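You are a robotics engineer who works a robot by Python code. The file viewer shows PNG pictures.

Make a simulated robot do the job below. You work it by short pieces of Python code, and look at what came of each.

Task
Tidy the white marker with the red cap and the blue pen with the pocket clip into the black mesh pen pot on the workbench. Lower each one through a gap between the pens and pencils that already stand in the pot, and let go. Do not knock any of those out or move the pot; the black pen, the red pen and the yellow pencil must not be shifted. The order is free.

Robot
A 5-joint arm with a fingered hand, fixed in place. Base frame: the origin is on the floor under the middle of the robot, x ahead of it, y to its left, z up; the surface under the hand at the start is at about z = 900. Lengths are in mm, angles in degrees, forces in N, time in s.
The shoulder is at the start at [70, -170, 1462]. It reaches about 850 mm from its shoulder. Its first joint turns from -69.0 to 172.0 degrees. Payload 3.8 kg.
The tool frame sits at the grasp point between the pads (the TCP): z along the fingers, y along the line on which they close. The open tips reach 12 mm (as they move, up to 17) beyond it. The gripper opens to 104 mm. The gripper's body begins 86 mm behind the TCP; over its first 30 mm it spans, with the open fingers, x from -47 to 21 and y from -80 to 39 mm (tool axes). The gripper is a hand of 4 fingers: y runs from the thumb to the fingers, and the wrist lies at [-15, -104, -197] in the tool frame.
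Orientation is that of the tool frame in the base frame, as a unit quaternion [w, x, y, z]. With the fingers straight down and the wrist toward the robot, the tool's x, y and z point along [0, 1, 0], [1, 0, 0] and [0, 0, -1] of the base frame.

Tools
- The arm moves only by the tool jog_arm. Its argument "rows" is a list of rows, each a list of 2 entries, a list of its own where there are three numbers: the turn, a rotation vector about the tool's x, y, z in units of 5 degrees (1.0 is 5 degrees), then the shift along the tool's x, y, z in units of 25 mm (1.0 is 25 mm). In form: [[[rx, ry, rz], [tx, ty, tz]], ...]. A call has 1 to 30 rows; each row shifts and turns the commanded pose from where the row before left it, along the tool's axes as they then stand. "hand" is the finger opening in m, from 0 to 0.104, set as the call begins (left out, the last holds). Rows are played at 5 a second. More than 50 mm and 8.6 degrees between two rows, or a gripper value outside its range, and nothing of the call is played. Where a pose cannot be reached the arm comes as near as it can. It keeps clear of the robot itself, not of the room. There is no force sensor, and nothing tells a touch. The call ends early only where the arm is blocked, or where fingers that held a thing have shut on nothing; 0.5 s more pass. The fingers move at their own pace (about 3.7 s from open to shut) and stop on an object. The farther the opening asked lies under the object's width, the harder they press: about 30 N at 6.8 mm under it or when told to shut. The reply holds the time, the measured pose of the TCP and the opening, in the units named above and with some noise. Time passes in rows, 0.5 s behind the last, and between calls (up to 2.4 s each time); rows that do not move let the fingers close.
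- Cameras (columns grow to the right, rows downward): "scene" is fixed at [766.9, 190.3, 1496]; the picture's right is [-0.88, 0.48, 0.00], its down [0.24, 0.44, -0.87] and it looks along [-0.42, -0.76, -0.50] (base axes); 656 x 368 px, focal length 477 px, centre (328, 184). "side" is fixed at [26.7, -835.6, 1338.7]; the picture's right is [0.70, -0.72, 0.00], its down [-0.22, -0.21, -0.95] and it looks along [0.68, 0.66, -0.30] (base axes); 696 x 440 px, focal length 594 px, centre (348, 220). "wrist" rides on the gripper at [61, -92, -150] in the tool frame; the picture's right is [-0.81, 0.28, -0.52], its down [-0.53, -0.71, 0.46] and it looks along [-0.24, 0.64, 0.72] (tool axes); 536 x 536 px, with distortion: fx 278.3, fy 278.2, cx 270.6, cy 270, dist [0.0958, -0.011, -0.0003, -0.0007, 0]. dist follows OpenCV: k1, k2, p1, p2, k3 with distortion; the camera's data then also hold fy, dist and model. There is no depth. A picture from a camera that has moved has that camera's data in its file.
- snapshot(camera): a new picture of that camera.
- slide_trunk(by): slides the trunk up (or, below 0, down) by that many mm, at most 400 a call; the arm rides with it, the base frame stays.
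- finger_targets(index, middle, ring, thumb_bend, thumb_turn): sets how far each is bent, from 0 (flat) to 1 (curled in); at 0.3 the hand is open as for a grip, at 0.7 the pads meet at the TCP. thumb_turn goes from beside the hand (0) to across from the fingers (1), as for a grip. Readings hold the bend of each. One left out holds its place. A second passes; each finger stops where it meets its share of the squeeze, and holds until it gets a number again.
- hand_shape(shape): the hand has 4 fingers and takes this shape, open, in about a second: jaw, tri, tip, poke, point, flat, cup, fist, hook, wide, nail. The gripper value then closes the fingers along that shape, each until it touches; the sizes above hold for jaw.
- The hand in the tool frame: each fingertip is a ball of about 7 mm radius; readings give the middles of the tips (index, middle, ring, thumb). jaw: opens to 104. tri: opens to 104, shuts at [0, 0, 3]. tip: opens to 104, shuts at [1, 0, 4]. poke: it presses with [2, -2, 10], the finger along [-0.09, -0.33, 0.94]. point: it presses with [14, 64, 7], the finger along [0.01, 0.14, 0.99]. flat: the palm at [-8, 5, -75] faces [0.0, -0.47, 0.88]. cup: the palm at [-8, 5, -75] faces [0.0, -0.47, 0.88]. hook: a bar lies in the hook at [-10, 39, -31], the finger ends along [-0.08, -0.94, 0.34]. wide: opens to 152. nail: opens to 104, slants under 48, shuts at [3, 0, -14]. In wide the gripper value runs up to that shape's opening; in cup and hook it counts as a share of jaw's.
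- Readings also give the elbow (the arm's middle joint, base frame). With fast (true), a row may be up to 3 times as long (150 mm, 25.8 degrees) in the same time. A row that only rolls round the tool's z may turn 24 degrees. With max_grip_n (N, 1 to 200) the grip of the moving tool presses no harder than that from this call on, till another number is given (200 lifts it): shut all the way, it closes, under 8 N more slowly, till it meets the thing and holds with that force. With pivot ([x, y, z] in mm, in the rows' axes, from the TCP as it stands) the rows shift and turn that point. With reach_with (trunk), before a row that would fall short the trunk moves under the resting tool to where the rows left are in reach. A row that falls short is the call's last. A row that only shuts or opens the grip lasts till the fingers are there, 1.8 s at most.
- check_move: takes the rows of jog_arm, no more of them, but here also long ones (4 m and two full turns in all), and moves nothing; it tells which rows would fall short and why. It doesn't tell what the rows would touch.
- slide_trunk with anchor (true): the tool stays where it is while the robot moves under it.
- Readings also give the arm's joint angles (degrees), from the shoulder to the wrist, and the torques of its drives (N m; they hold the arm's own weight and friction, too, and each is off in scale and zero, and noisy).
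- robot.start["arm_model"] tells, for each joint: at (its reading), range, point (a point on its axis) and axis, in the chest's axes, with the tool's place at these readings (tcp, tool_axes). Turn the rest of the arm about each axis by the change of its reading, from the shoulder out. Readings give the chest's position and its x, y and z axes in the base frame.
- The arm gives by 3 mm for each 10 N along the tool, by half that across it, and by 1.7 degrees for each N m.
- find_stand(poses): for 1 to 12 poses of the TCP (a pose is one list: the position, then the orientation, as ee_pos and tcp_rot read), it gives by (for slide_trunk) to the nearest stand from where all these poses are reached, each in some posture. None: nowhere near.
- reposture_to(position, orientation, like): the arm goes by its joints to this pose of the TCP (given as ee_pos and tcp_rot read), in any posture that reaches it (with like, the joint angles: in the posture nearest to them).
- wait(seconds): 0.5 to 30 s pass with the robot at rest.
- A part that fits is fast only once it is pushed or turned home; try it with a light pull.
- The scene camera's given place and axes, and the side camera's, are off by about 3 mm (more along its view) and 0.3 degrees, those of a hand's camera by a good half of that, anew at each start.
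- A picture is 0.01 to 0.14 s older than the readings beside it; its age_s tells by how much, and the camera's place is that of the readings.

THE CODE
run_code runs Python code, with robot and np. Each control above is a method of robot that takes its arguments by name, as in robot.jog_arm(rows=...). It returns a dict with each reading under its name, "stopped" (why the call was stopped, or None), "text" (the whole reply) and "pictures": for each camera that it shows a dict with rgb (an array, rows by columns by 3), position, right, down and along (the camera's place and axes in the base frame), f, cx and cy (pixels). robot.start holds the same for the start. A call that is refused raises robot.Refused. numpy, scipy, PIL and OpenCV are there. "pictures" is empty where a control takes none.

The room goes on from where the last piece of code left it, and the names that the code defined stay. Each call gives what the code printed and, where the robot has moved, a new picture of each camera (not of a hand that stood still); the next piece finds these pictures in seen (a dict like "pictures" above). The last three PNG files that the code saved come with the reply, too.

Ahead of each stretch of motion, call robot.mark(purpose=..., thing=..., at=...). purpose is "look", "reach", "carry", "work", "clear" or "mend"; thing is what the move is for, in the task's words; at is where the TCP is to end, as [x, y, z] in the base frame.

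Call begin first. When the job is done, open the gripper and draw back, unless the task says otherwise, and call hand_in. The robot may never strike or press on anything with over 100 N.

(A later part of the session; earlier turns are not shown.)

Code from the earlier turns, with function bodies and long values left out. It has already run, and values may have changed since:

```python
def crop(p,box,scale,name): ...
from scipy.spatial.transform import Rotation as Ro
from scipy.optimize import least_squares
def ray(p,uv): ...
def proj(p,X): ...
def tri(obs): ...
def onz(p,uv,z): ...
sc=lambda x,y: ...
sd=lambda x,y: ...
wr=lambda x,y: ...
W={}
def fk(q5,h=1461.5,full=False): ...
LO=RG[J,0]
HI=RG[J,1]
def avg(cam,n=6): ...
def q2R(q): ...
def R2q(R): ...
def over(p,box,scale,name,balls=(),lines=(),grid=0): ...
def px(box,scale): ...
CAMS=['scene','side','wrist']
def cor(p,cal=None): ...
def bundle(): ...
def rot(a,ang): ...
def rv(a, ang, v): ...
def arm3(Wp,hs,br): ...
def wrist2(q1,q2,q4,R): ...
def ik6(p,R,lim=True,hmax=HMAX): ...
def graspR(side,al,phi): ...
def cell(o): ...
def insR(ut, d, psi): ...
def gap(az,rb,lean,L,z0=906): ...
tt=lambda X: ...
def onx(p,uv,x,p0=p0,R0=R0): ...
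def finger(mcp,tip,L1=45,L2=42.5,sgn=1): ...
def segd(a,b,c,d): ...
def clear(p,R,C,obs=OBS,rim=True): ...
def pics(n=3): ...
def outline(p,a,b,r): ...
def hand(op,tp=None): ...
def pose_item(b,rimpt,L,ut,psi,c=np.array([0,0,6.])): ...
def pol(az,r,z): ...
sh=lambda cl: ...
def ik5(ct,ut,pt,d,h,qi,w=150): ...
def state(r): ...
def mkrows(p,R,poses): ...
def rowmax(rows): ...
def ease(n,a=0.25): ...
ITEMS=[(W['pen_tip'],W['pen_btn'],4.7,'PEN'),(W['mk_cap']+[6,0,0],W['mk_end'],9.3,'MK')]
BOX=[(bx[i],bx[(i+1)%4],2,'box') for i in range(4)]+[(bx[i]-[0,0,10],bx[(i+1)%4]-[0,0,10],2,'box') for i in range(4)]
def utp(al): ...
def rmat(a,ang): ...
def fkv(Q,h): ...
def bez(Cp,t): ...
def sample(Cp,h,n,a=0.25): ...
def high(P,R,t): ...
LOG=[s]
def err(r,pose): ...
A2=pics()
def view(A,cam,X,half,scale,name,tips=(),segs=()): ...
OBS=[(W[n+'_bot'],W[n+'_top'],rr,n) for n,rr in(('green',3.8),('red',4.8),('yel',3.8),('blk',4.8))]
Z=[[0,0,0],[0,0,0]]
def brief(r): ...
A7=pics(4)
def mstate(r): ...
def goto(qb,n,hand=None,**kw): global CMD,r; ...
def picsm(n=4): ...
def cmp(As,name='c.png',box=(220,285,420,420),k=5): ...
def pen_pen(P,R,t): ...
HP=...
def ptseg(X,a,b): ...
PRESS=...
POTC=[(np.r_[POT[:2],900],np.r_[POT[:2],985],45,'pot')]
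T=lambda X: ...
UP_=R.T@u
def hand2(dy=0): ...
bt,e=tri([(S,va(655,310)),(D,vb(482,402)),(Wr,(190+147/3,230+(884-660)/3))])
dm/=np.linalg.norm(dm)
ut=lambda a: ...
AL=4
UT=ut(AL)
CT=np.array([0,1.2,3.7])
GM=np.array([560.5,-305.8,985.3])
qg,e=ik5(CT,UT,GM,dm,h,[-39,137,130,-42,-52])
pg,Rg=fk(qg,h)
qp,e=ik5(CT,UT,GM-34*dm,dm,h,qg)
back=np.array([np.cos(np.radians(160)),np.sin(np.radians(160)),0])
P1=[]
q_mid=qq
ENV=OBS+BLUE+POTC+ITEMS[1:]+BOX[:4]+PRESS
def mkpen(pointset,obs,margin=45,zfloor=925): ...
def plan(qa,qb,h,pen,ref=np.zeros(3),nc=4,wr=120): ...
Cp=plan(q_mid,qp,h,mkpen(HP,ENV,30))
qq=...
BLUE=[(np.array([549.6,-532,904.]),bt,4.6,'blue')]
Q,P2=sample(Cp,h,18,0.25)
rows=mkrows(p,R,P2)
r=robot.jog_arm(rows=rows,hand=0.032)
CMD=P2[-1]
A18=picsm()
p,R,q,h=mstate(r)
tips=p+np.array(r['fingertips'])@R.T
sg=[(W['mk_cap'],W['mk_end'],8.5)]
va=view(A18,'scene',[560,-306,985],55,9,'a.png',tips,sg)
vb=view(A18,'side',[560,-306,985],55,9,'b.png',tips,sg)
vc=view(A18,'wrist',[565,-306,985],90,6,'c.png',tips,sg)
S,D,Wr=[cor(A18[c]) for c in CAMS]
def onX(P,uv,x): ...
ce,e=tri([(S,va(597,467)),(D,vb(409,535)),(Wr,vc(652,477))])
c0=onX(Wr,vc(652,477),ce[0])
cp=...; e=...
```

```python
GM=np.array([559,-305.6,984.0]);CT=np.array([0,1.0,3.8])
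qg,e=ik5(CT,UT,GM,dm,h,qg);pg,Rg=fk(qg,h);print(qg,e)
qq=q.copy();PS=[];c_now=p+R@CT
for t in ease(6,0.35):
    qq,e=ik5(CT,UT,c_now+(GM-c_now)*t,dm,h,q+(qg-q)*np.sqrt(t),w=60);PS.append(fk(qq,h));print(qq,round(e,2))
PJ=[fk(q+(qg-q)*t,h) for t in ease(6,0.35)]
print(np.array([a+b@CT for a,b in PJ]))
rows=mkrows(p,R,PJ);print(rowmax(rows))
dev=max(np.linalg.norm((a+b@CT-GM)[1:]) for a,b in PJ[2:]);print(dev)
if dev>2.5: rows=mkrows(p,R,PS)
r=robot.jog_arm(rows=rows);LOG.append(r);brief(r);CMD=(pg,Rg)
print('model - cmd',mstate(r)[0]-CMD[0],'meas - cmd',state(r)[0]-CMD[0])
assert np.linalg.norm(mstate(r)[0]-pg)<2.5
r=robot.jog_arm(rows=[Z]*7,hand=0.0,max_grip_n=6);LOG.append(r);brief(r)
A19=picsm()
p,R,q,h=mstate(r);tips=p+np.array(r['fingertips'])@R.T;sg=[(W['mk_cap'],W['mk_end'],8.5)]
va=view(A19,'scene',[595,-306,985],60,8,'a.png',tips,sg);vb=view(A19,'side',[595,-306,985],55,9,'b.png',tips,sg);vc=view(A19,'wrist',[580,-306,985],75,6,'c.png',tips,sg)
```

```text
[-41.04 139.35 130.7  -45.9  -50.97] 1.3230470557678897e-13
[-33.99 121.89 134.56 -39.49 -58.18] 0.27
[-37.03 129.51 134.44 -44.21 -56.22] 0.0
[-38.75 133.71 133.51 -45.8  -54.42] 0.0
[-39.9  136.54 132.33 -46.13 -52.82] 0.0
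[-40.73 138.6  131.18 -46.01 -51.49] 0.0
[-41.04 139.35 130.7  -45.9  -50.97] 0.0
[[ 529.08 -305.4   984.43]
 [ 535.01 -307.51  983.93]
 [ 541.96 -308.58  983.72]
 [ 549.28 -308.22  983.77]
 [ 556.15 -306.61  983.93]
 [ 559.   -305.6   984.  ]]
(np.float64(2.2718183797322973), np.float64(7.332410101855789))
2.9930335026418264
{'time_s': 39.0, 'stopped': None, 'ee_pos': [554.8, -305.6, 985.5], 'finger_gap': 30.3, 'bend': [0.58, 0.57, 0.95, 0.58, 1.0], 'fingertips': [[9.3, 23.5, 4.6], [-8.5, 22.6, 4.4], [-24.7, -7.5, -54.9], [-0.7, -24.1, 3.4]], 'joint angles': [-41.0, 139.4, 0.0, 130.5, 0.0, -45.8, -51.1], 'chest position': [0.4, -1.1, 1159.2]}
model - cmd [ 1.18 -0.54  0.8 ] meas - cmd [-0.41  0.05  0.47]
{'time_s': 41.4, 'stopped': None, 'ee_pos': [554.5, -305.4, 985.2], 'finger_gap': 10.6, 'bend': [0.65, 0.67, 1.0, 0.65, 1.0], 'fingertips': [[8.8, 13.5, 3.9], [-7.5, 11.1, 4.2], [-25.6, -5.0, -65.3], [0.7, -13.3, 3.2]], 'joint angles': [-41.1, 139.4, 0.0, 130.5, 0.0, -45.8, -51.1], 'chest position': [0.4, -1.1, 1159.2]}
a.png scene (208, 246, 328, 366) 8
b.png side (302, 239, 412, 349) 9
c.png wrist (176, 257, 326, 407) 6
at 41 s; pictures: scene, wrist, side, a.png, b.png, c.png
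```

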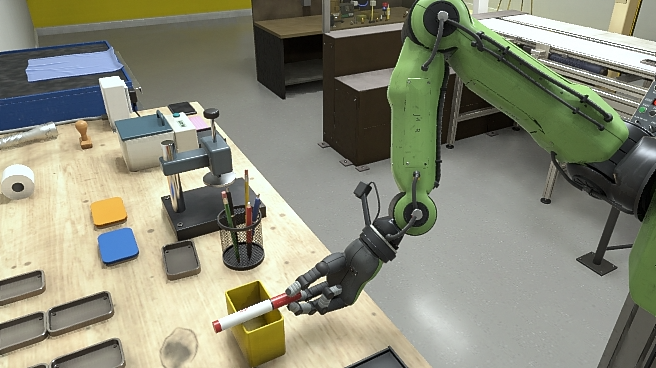

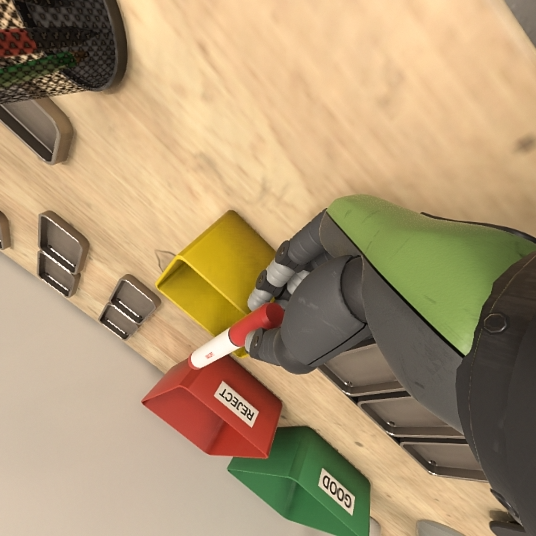

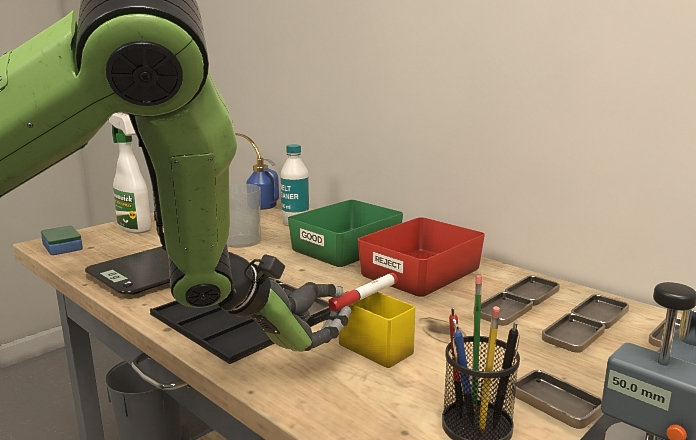

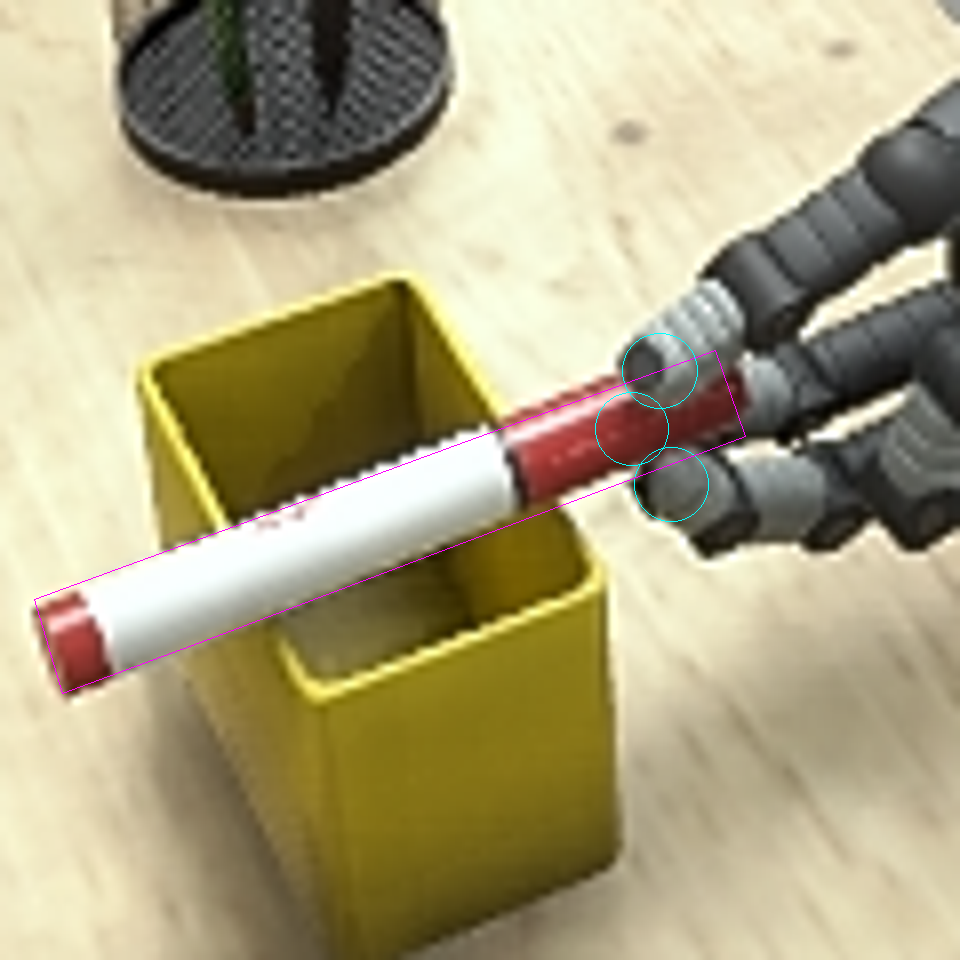

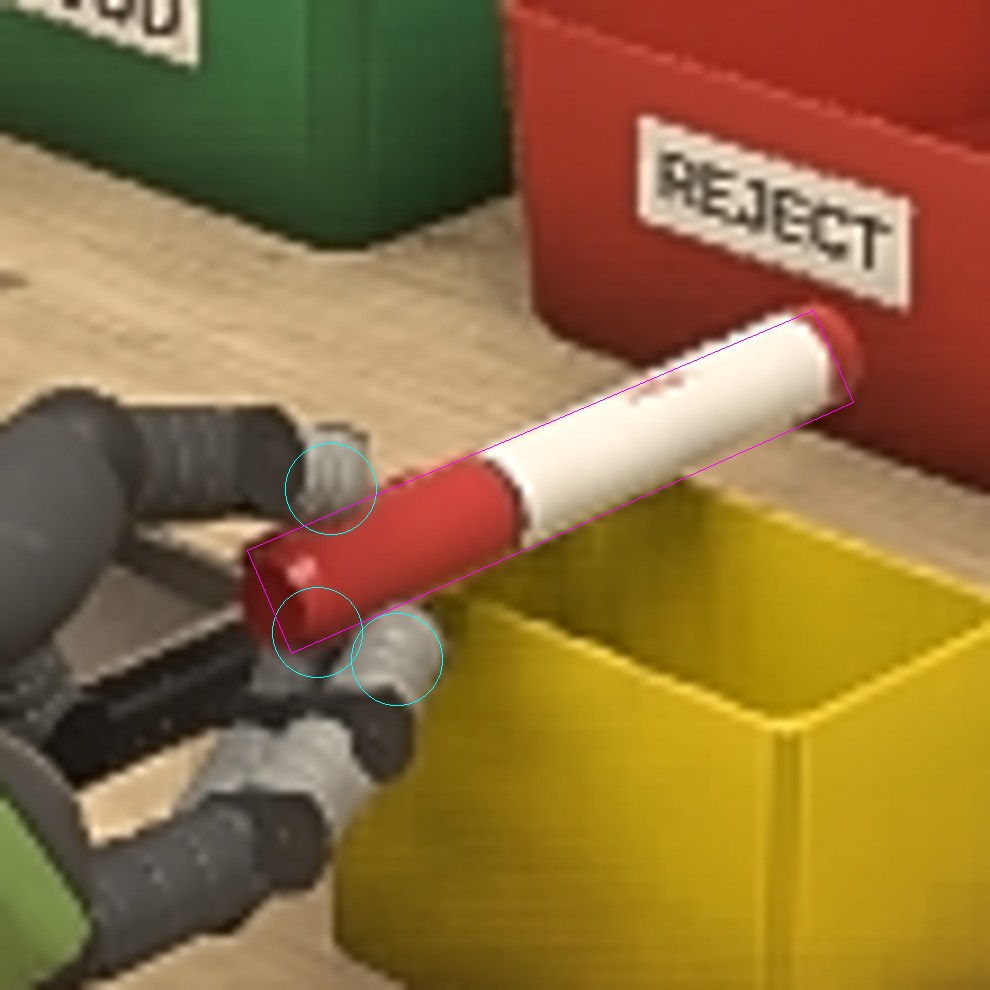

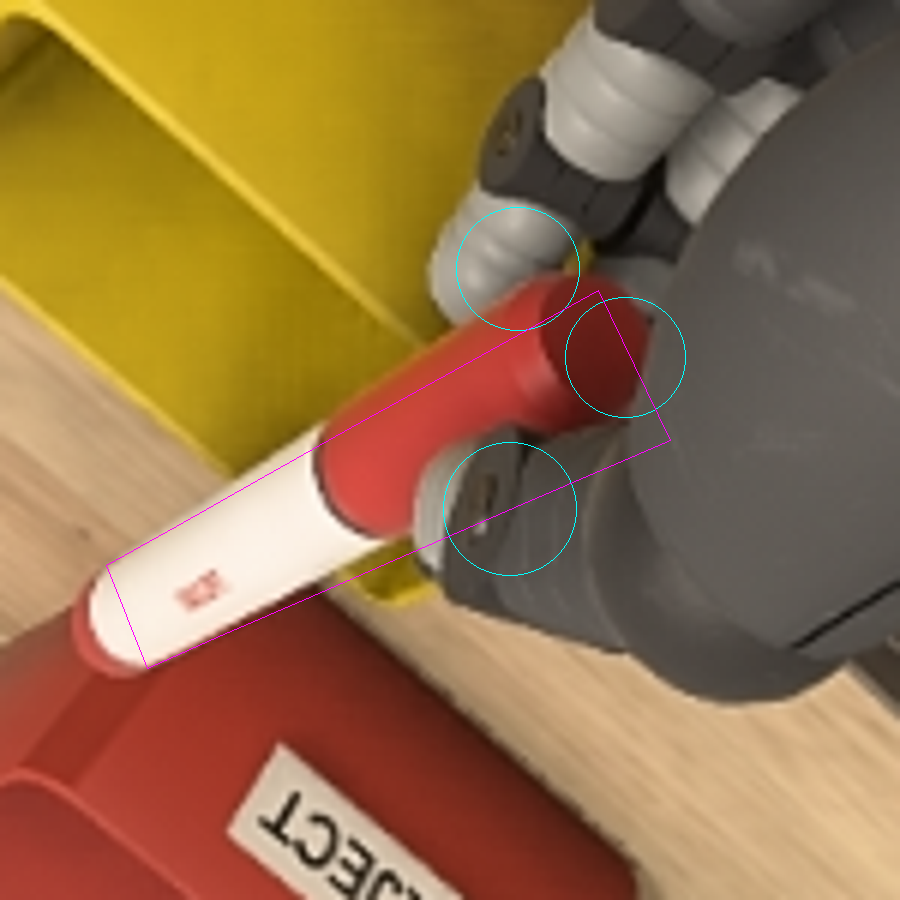

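```python
robot.mark(purpose="carry",thing="white marker with the red cap",at=[586,-542,1027])
r=robot.slide_trunk(by=20);LOG.append(r);brief(r)
A20=picsm()
p,R,q,h=mstate(r);tips=p+np.array(r['fingertips'])@R.T
cmp((A19,A20),box=(176,275,316,385),k=6)
va=view(A20,'scene',[595,-306,1005],60,8,'a.png');vb=view(A20,'side',[595,-306,1005],55,9,'b.png')
```

```text
{'time_s': 42.3, 'stopped': None, 'ee_pos': [554.1, -307.0, 1004.2], 'finger_gap': 10.8, 'bend': [0.65, 0.67, 1.0, 0.65, 1.0], 'fingertips': [[8.8, 13.5, 3.9], [-7.5, 11.1, 4.2], [-25.0, -5.4, -65.2], [0.7, -13.3, 3.2]], 'joint angles': [-41.2, 139.4, 0.0, 130.5, 0.0, -45.9, -51.0], 'chest position': [0.8, -0.4, 1180.2]}
a.png scene (207, 236, 327, 356) 8
b.png side (302, 226, 412, 336) 9
at 42 s; pictures: scene, wrist, side, c.png, a.png, b.png
```

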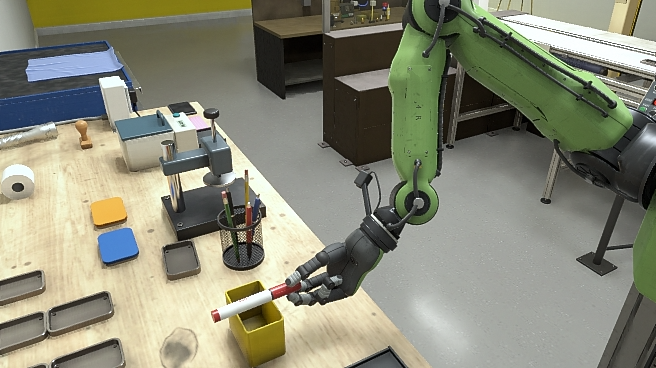

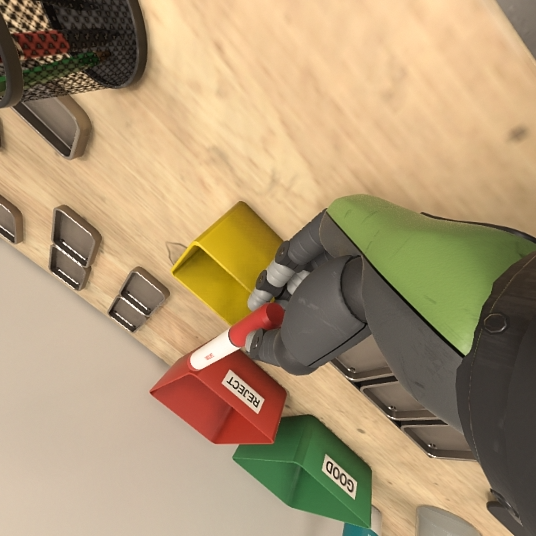

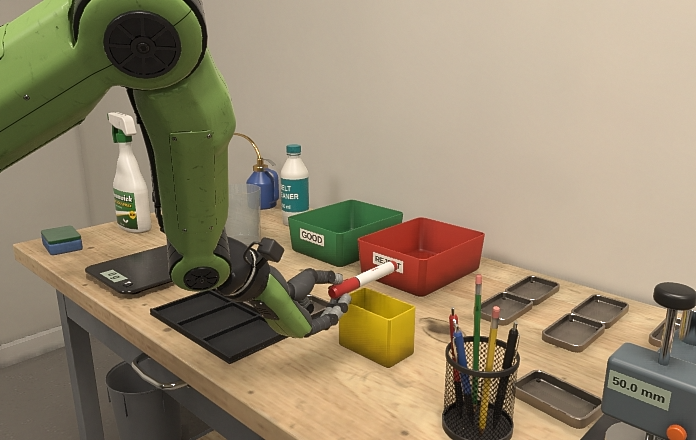

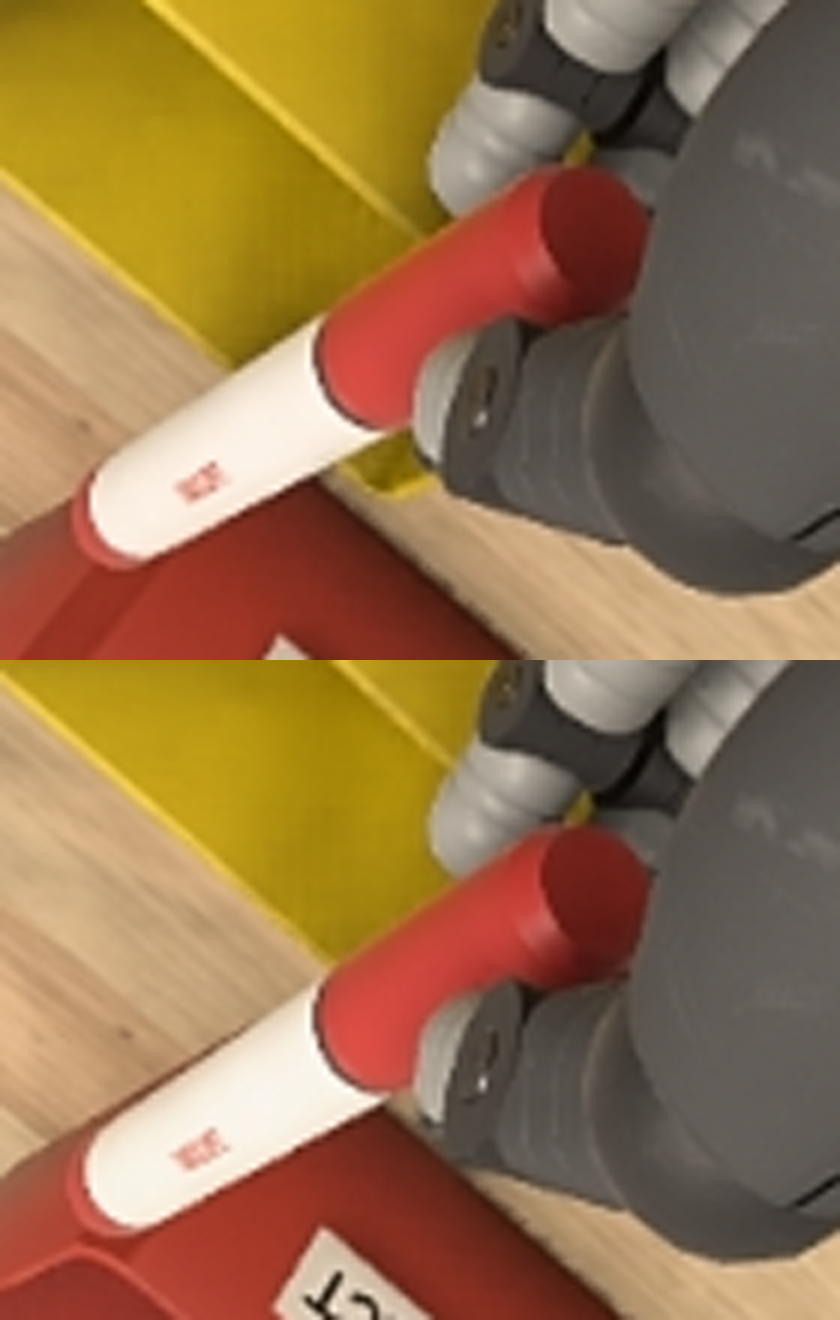

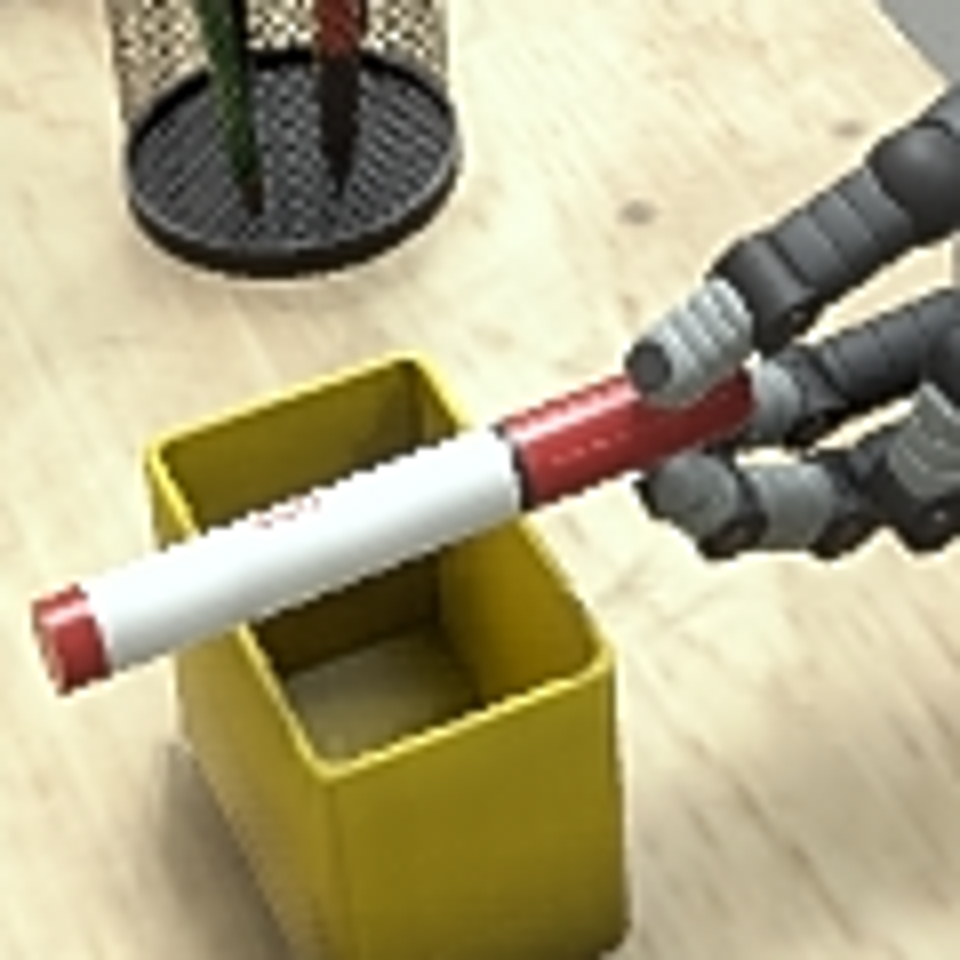

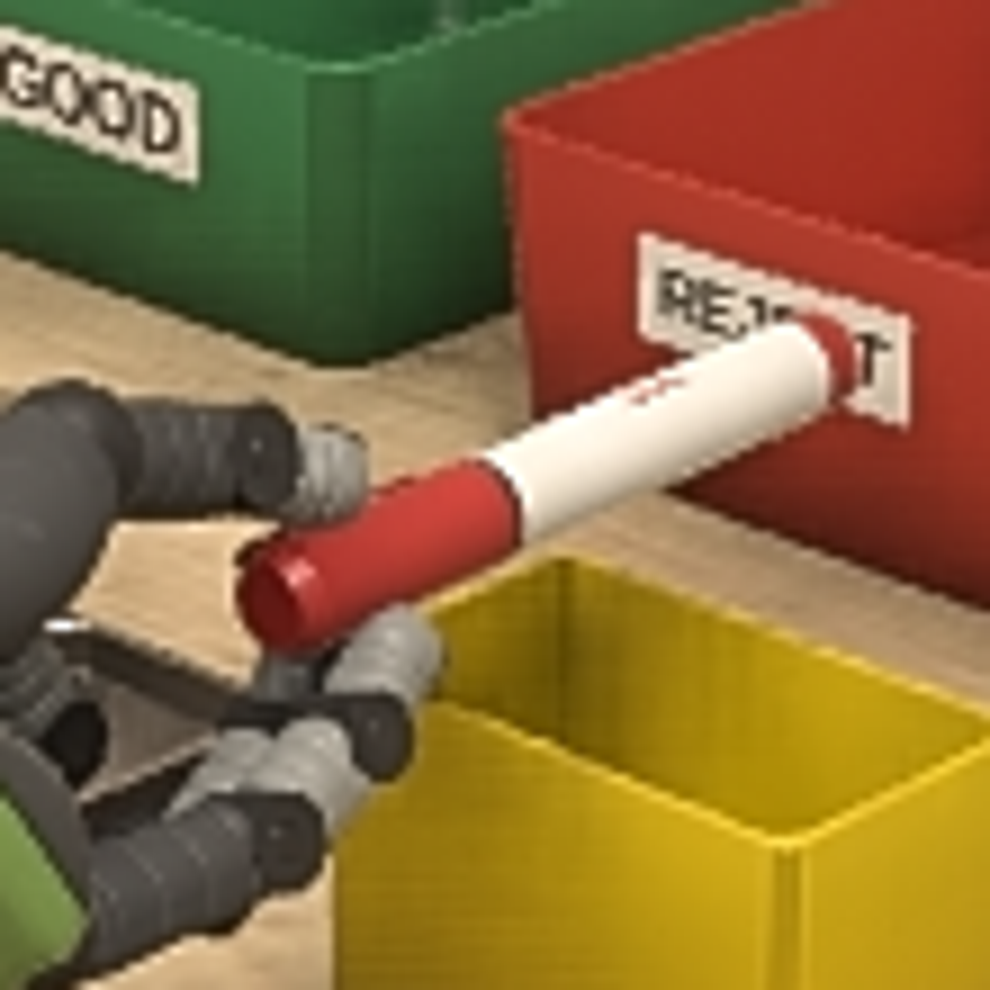

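```python
S,D,Wr=[cor(A20[c]) for c in CAMS]
pa=(p+state(r)[0])/2;Wr['position']=Wr['position']+pa-p
T=lambda X:R.T@(X-pa)
w3=px((176,275-110),6)
ce,e=tri([(S,va(741,388)),(D,vb(270,604)),(Wr,w3(596,888))]);print('cap',ce,e,T(ce))
me,e=tri([(S,va(46,648)),(D,vb(832,359)),(Wr,w3(112,1188))]);print('end',me,e,T(me),np.linalg.norm(me-ce))
CAPT,ENDT=T(ce),T(me);UM=(ENDT-CAPT)/np.linalg.norm(ENDT-CAPT);print(UM)
b=pol(345,15,907);up=pol(345,27,997)-b;up/=np.linalg.norm(up)
for hh in(1260,1280,1295):
    qi,e=ik5(ENDT,UM,b,-up,hh,[-60,133,55,35,133]);pi,Ri=fk(qi,hh)
    print(hh,qi,round(e,2),pi,sh(clear(pi,Ri,hand2(7),OBS+BLUE)),sh(clear(pi,Ri,[(CAPT,ENDT,8.4,'MK')],OBS+BLUE)))
HF=1285;qi,e=ik5(ENDT,UM,b,-up,HF,qi)
ENV=OBS+BLUE+POTC+BOX[:4]+PRESS
MP=[(ENDT*k,9) for k in(1,.75,.5,.25)];Cm=hand2(2)+[(CAPT,ENDT,8.5,'MK')]
for hc in(1420,1480):
    Cp=plan(q,qi,hc,mkpen(HP+MP,ENV,35),ref=ENDT/2,wr=150);Q,poses=sample(Cp,hc,30,0.17)
    rows=mkrows(*fk(q,hc),poses);a=np.array(rows);print(hc,rowmax(rows),np.linalg.norm(a[:,0],axis=1).sum()*5,np.linalg.norm(a[:,1],axis=1).sum()*25)
    for qq,(pp,RR) in list(zip(Q,poses))[1::2]: print(qq.round(),pp.round(),(pp+RR@ENDT).round(),sh(clear(pp,RR,Cm,ENV))[:1])
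```

```text
cap [ 543.01 -308.36 1004.42] [array([-0.54, -0.62]), array([0.36, 0.48]), array([2.3 , 1.14])] [  0.76   0.69 -12.05]
end [ 677.42 -305.31 1005.29] [array([-0.33, -0.32]), array([-0.1 , -0.26]), array([ 0.77, -0.54])] [  6.29  -0.94 122.28] 134.45474020454378
[ 0.04 -0.01  1.  ]
1260 [-59.61 133.02  53.6   36.43 132.36] 0.0 [ 585.4  -543.06 1028.38] [(9.4, 'th3', 'blk'), (11.2, 'th2', 'blk'), (17.2, 'idx3', 'rim')] [(3.0, 'MK', 'rim'), (4.1, 'MK', 'blk'), (6.5, 'MK', 'green')]
1280 [-61.54 133.31  55.07  32.36 135.14] 0.0 [ 585.33 -543.03 1028.39] [(10.4, 'th3', 'blk'), (12.6, 'th2', 'blk'), (17.3, 'idx3', 'rim')] [(3.0, 'MK', 'rim'), (4.1, 'MK', 'blk'), (6.5, 'MK', 'green')]
1295 [-63.18 133.67  55.93  29.39 137.54] 0.0 [ 585.28 -543.   1028.4 ] [(11.2, 'th3', 'blk'), (13.8, 'th2', 'blk'), (17.3, 'idx3', 'rim')] [(3.0, 'MK', 'rim'), (4.1, 'MK', 'blk'), (6.5, 'MK', 'green')]
1420 (np.float64(7.454479042274674), np.float64(12.321226789848355)) 194.53503408208078 268.45447428854277
[-41. 139. 130. -45. -47.] [ 557. -311. 1242.] [ 679. -314. 1242.] [(222.4, 'mid1', 'box')]
[-42. 139. 128. -41. -35.] [ 561. -321. 1235.] [ 682. -339. 1231.] [(213.8, 'idx2', 'green')]
[-42. 139. 125. -37. -21.] [ 565. -335. 1226.] [ 683. -369. 1215.] [(200.2, 'MK', 'green')]
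[-42. 138. 121. -32.  -7.] [ 571. -350. 1218.] [ 681. -399. 1198.] [(173.4, 'MK', 'green')]
[-42. 137. 117. -27.   7.] [ 577. -366. 1212.] [ 678. -426. 1179.] [(145.8, 'MK', 'green')]
[-42. 137. 112. -21.  22.] [ 584. -383. 1207.] [ 674. -452. 1159.] [(119.1, 'MK', 'green')]
[-43. 136. 107. -15.  36.] [ 591. -402. 1203.] [ 667. -474. 1140.] [(94.7, 'MK', 'green')]
[-44. 135. 100.  -9.  50.] [ 598. -423. 1200.] [ 659. -495. 1122.] [(73.8, 'MK', 'green')]
[-45. 134.  94.  -3.  64.] [ 603. -446. 1197.] [ 650. -513. 1105.] [(56.9, 'MK', 'green')]
[-47. 134.  86.   4.  78.] [ 606. -470. 1193.] [ 638. -528. 1091.] [(44.5, 'MK', 'green')]
[-50. 134.  78.  11.  92.] [ 607. -494. 1189.] [ 625. -540. 1077.] [(36.6, 'MK', 'green')]
[-54. 134.  70.  17. 106.] [ 604. -515. 1183.] [ 609. -547. 1065.] [(31.7, 'MK', 'green')]
[-58. 134.  63.  24. 120.] [ 597. -532. 1175.] [ 592. -547. 1054.] [(22.4, 'MK', 'blk')]
[-61. 133.  57.  29. 132.] [ 589. -541. 1167.] [ 576. -541. 1045.] [(10.4, 'MK', 'pot')]
[-62. 133.  55.  31. 136.] [ 585. -543. 1163.] [ 570. -538. 1042.] [(5.4, 'MK', 'pot')]
1480 (np.float64(7.481741753341648), np.float64(12.145923588695393)) 195.10263971171787 261.48808524253786
[-41. 139. 130. -45. -47.] [ 557. -310. 1302.] [ 679. -314. 1302.] [(263.2, 'idx1', 'green')]
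[-42. 139. 128. -41. -35.] [ 559. -319. 1294.] [ 680. -336. 1290.] [(256.0, 'idx2', 'green')]
[-42. 139. 125. -37. -21.] [ 563. -331. 1285.] [ 680. -364. 1273.] [(244.7, 'idx2', 'green')]
[-42. 139. 122. -32.  -6.] [ 568. -343. 1276.] [ 678. -391. 1254.] [(218.2, 'MK', 'green')]
[-42. 138. 118. -26.   8.] [ 573. -357. 1269.] [ 674. -416. 1234.] [(189.1, 'MK', 'green')]
[-42. 137. 113. -21.  22.] [ 579. -372. 1263.] [ 668. -439. 1213.] [(160.8, 'MK', 'green')]
[-42. 137. 108. -15.  36.] [ 585. -389. 1258.] [ 661. -459. 1193.] [(133.8, 'MK', 'green')]
[-43. 136. 102.  -8.  50.] [ 590. -408. 1254.] [ 651. -476. 1173.] [(108.6, 'MK', 'green')]
[-45. 135.  96.  -2.  64.] [ 595. -428. 1250.] [ 640. -492. 1156.] [(85.5, 'MK', 'green')]
[-47. 134.  88.   5.  78.] [ 597. -451. 1247.] [ 627. -505. 1141.] [(65.1, 'MK', 'green')]
[-49. 134.  80.  12.  92.] [ 598. -474. 1242.] [ 613. -516. 1128.] [(48.6, 'MK', 'green')]
[-53. 134.  72.  19. 106.] [ 596. -498. 1237.] [ 598. -525. 1118.] [(37.7, 'MK', 'green')]
[-57. 134.  64.  25. 120.] [ 592. -520. 1231.] [ 584. -532. 1110.] [(33.7, 'MK', 'green')]
[-61. 133.  58.  30. 132.] [ 587. -537. 1226.] [ 574. -536. 1104.] [(34.5, 'MK', 'green')]
[-62. 133.  55.  31. 136.] [ 585. -543. 1223.] [ 570. -538. 1102.] [(35.3, 'MK', 'green')]
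at 42 s; pictures: none, as the robot has not moved
```

```python
r=robot.slide_trunk(by=240);LOG.append(r);brief(r)
p,R,q,h=mstate(r)
b=pol(349,15,907);up=pol(346,27,997)-b;up/=np.linalg.norm(up)
qi,e=ik5(ENDT,UM,b,-up,HF,qi)
Cp=plan(q,qi,h,mkpen(HP+MP,ENV,35),ref=ENDT/2,wr=150);Q,poses=sample(Cp,h,30,0.17)
rows=mkrows(p,R,poses);cl=[clear(pp,RR,Cm,OBS+BLUE+PRESS)[0][0] for pp,RR in poses];print(np.array(cl),rowmax(rows))
txt=robot.check_move(rows=rows)['text'];print(txt)
assert min(cl)>14 and txt.startswith('every') and r['finger_gap']>9
r=robot.jog_arm(rows=rows);LOG.append(r);brief(r);CMD=poses[-1]
print('model - cmd',mstate(r)[0]-CMD[0],'meas - cmd',state(r)[0]-CMD[0],qi)
A21=picsm()
p,R,q,h=mstate(r);tips=p+np.array(r['fingertips'])@R.T;sg=[(p+R@CAPT,p+R@ENDT,8.3)]
va=view(A21,'scene',[575,-540,1085],60,9,'a.png',(),sg);vb=view(A21,'side',[575,-540,1090],100,5,'b.png',(),sg);vc=view(A21,'wrist',[570,-538,1050],100,5,'c.png',(),sg+[o[:3] for o in OBS])
```

```text
{'time_s': 45.6, 'stopped': None, 'ee_pos': [555.0, -308.2, 1246.0], 'finger_gap': 8.4, 'bend': [0.65, 0.68, 1.0, 0.67, 1.0], 'fingertips': [[8.4, 12.0, 3.9], [-9.3, 9.7, 3.3], [-24.4, -3.2, -66.5], [0.7, -13.3, 3.2]], 'joint angles': [-41.2, 139.2, 0.0, 130.4, 0.0, -45.8, -51.2], 'chest position': [-1.0, -1.6, 1421.0]}
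[225.1 222.8 219.5 213.8 207.7 200.5 187.3 173.8 160.1 146.4 132.8 119.7 107.2  95.4  84.4  74.4  65.4  57.5  50.7  45.   40.4  36.8  33.8  31.4  29.1  23.6
  18.3  16.8  17.3  17.7] (np.float64(7.474223172243885), np.float64(12.269779391762528))
every row is in reach
fingertips at the last pose, as now bent (base frame): [[597.0, -534.0, 1159.0], [594.0, -552.0, 1159.0], [587.0, -567.0, 1230.0], [571.0, -541.0, 1163.0]]
Traceback (most recent call last):
  File "code53", line 9, in <module>
    assert min(cl)>14 and txt.startswith('every') and r['finger_gap']>9
           ^^^^^^^^^^^^^^^^^^^^^^^^^^^^^^^^^^^^^^^^^^^^^^^^^^^^^^^^^^^^
AssertionError
at 46 s; pictures: scene, wrist, side
```

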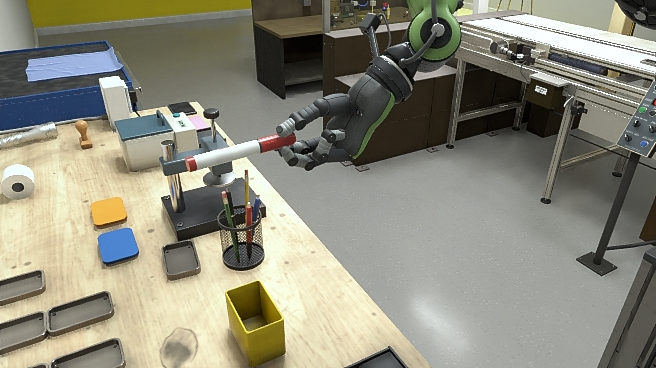

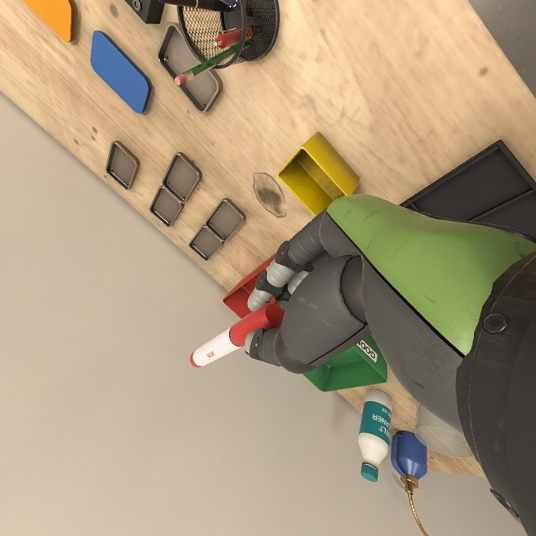

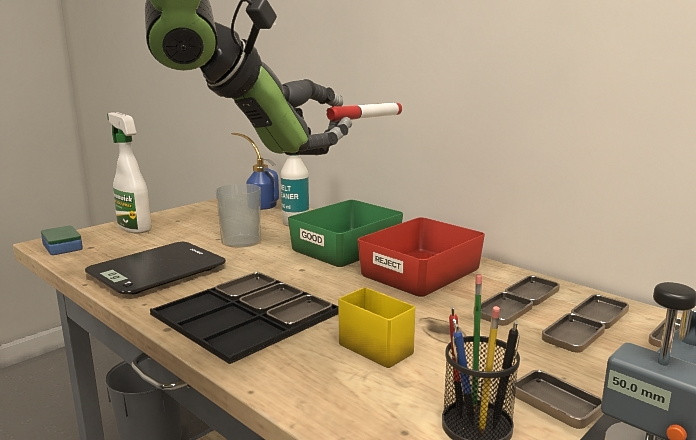

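```python
A21=picsm()
cmp((A20,A21),box=(176,265,316,375),k=6)
va=view(A21,'scene',p+[30,0,0],45,10,'a.png');vb=view(A21,'side',p+[20,0,0],45,10,'b.png')
```

```text
a.png scene (216, 99, 306, 189) 10
b.png side (302, 66, 392, 156) 10
at 46 s; pictures: c.png, a.png, b.png
```

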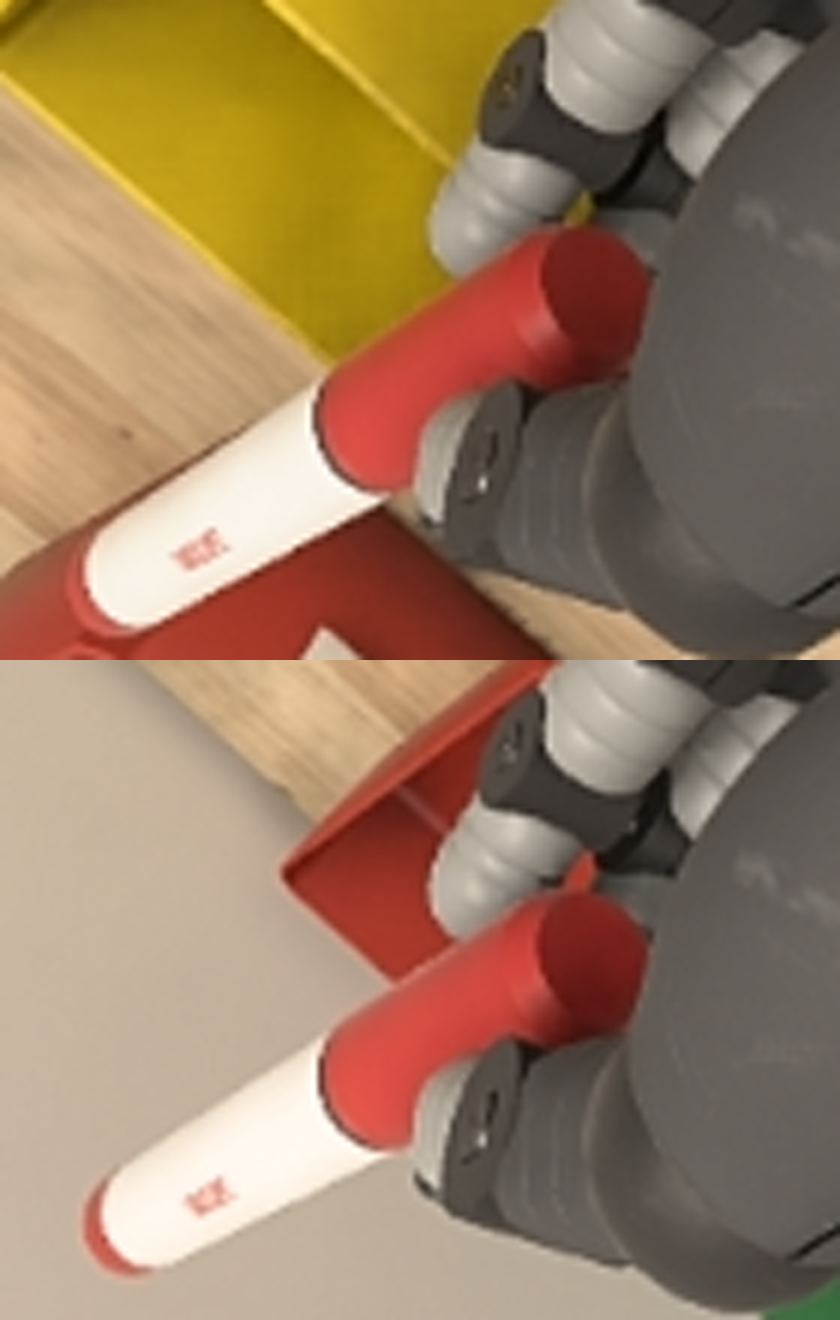

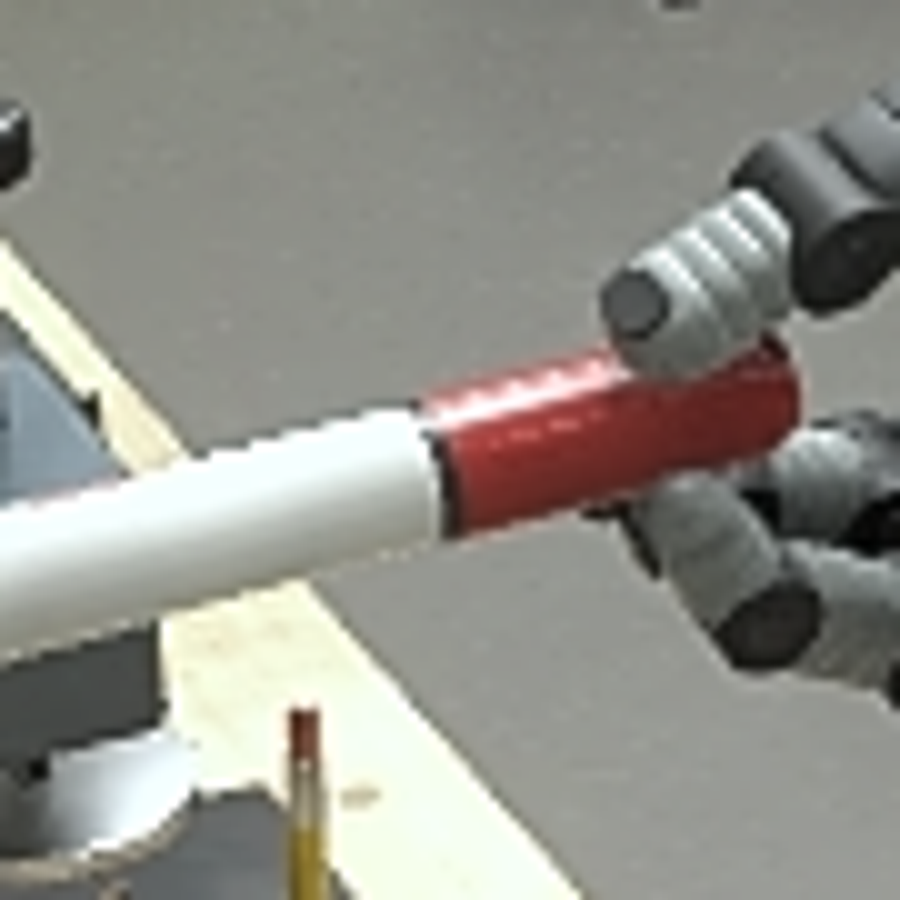

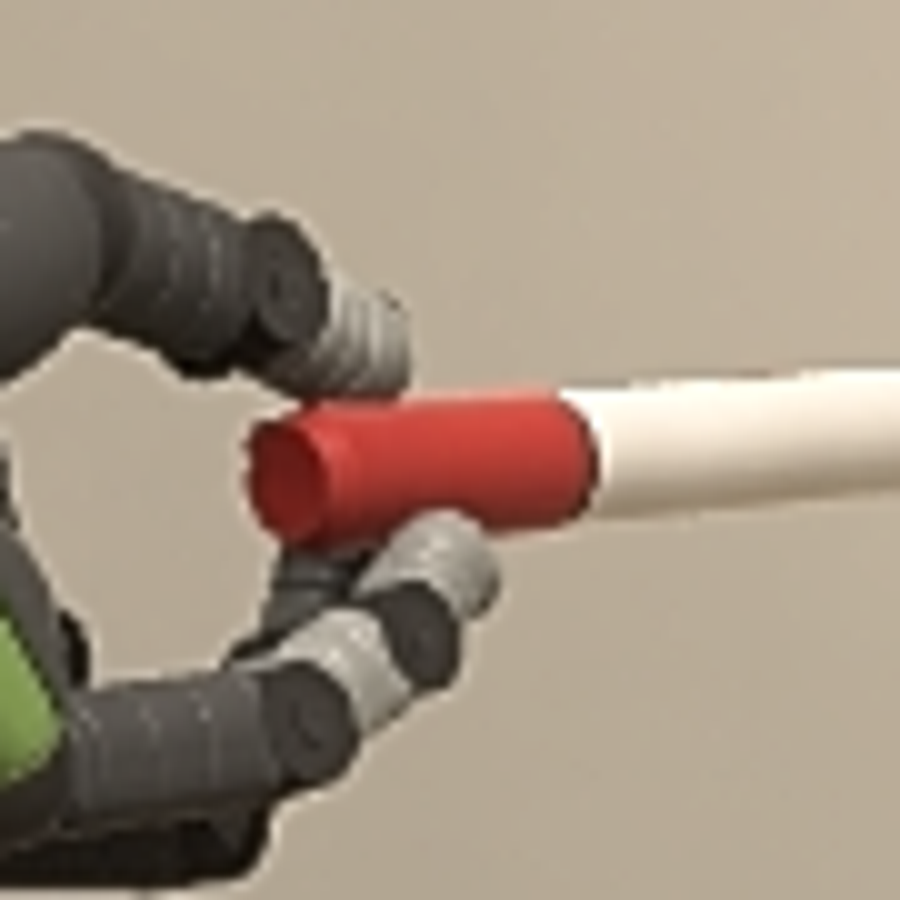

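```python
r=robot.jog_arm(rows=rows);LOG.append(r);brief(r);CMD=poses[-1]
print('model - cmd',mstate(r)[0]-CMD[0],'meas - cmd',state(r)[0]-CMD[0],qi)
A22=picsm()
p,R,q,h=mstate(r);tips=p+np.array(r['fingertips'])@R.T;sg=[(p+R@CAPT,p+R@ENDT,8.3)]
va=view(A22,'scene',[575,-540,1095],55,10,'a.png',(),sg);vb=view(A22,'side',[575,-540,1095],85,7,'b.png',(),sg);vc=view(A22,'wrist',[570,-538,1050],90,6,'c.png',(),sg+[o[:3] for o in OBS])
```

```text
{'time_s': 52.6, 'stopped': None, 'ee_pos': [585.8, -542.0, 1164.1], 'finger_gap': 9.1, 'bend': [0.65, 0.67, 1.0, 0.66, 1.0], 'fingertips': [[8.4, 12.0, 3.9], [-8.7, 11.3, 4.1], [-24.4, -3.2, -66.5], [-1.4, -13.9, 3.1]], 'joint angles': [-61.9, 133.4, 0.0, 55.7, 0.0, 31.3, 136.2], 'chest position': [-1.0, -1.3, 1421.0]}
model - cmd [-0.22  1.45  0.  ] meas - cmd [ 0.42  0.75 -0.28] [-62.05 133.38  55.43  31.29 136.47]
a.png scene (168, 116, 278, 226) 10
b.png side (417, 184, 587, 354) 7
c.png wrist (109, 272, 289, 452) 6
at 53 s; pictures: scene, wrist, side, a.png, b.png, c.png
```

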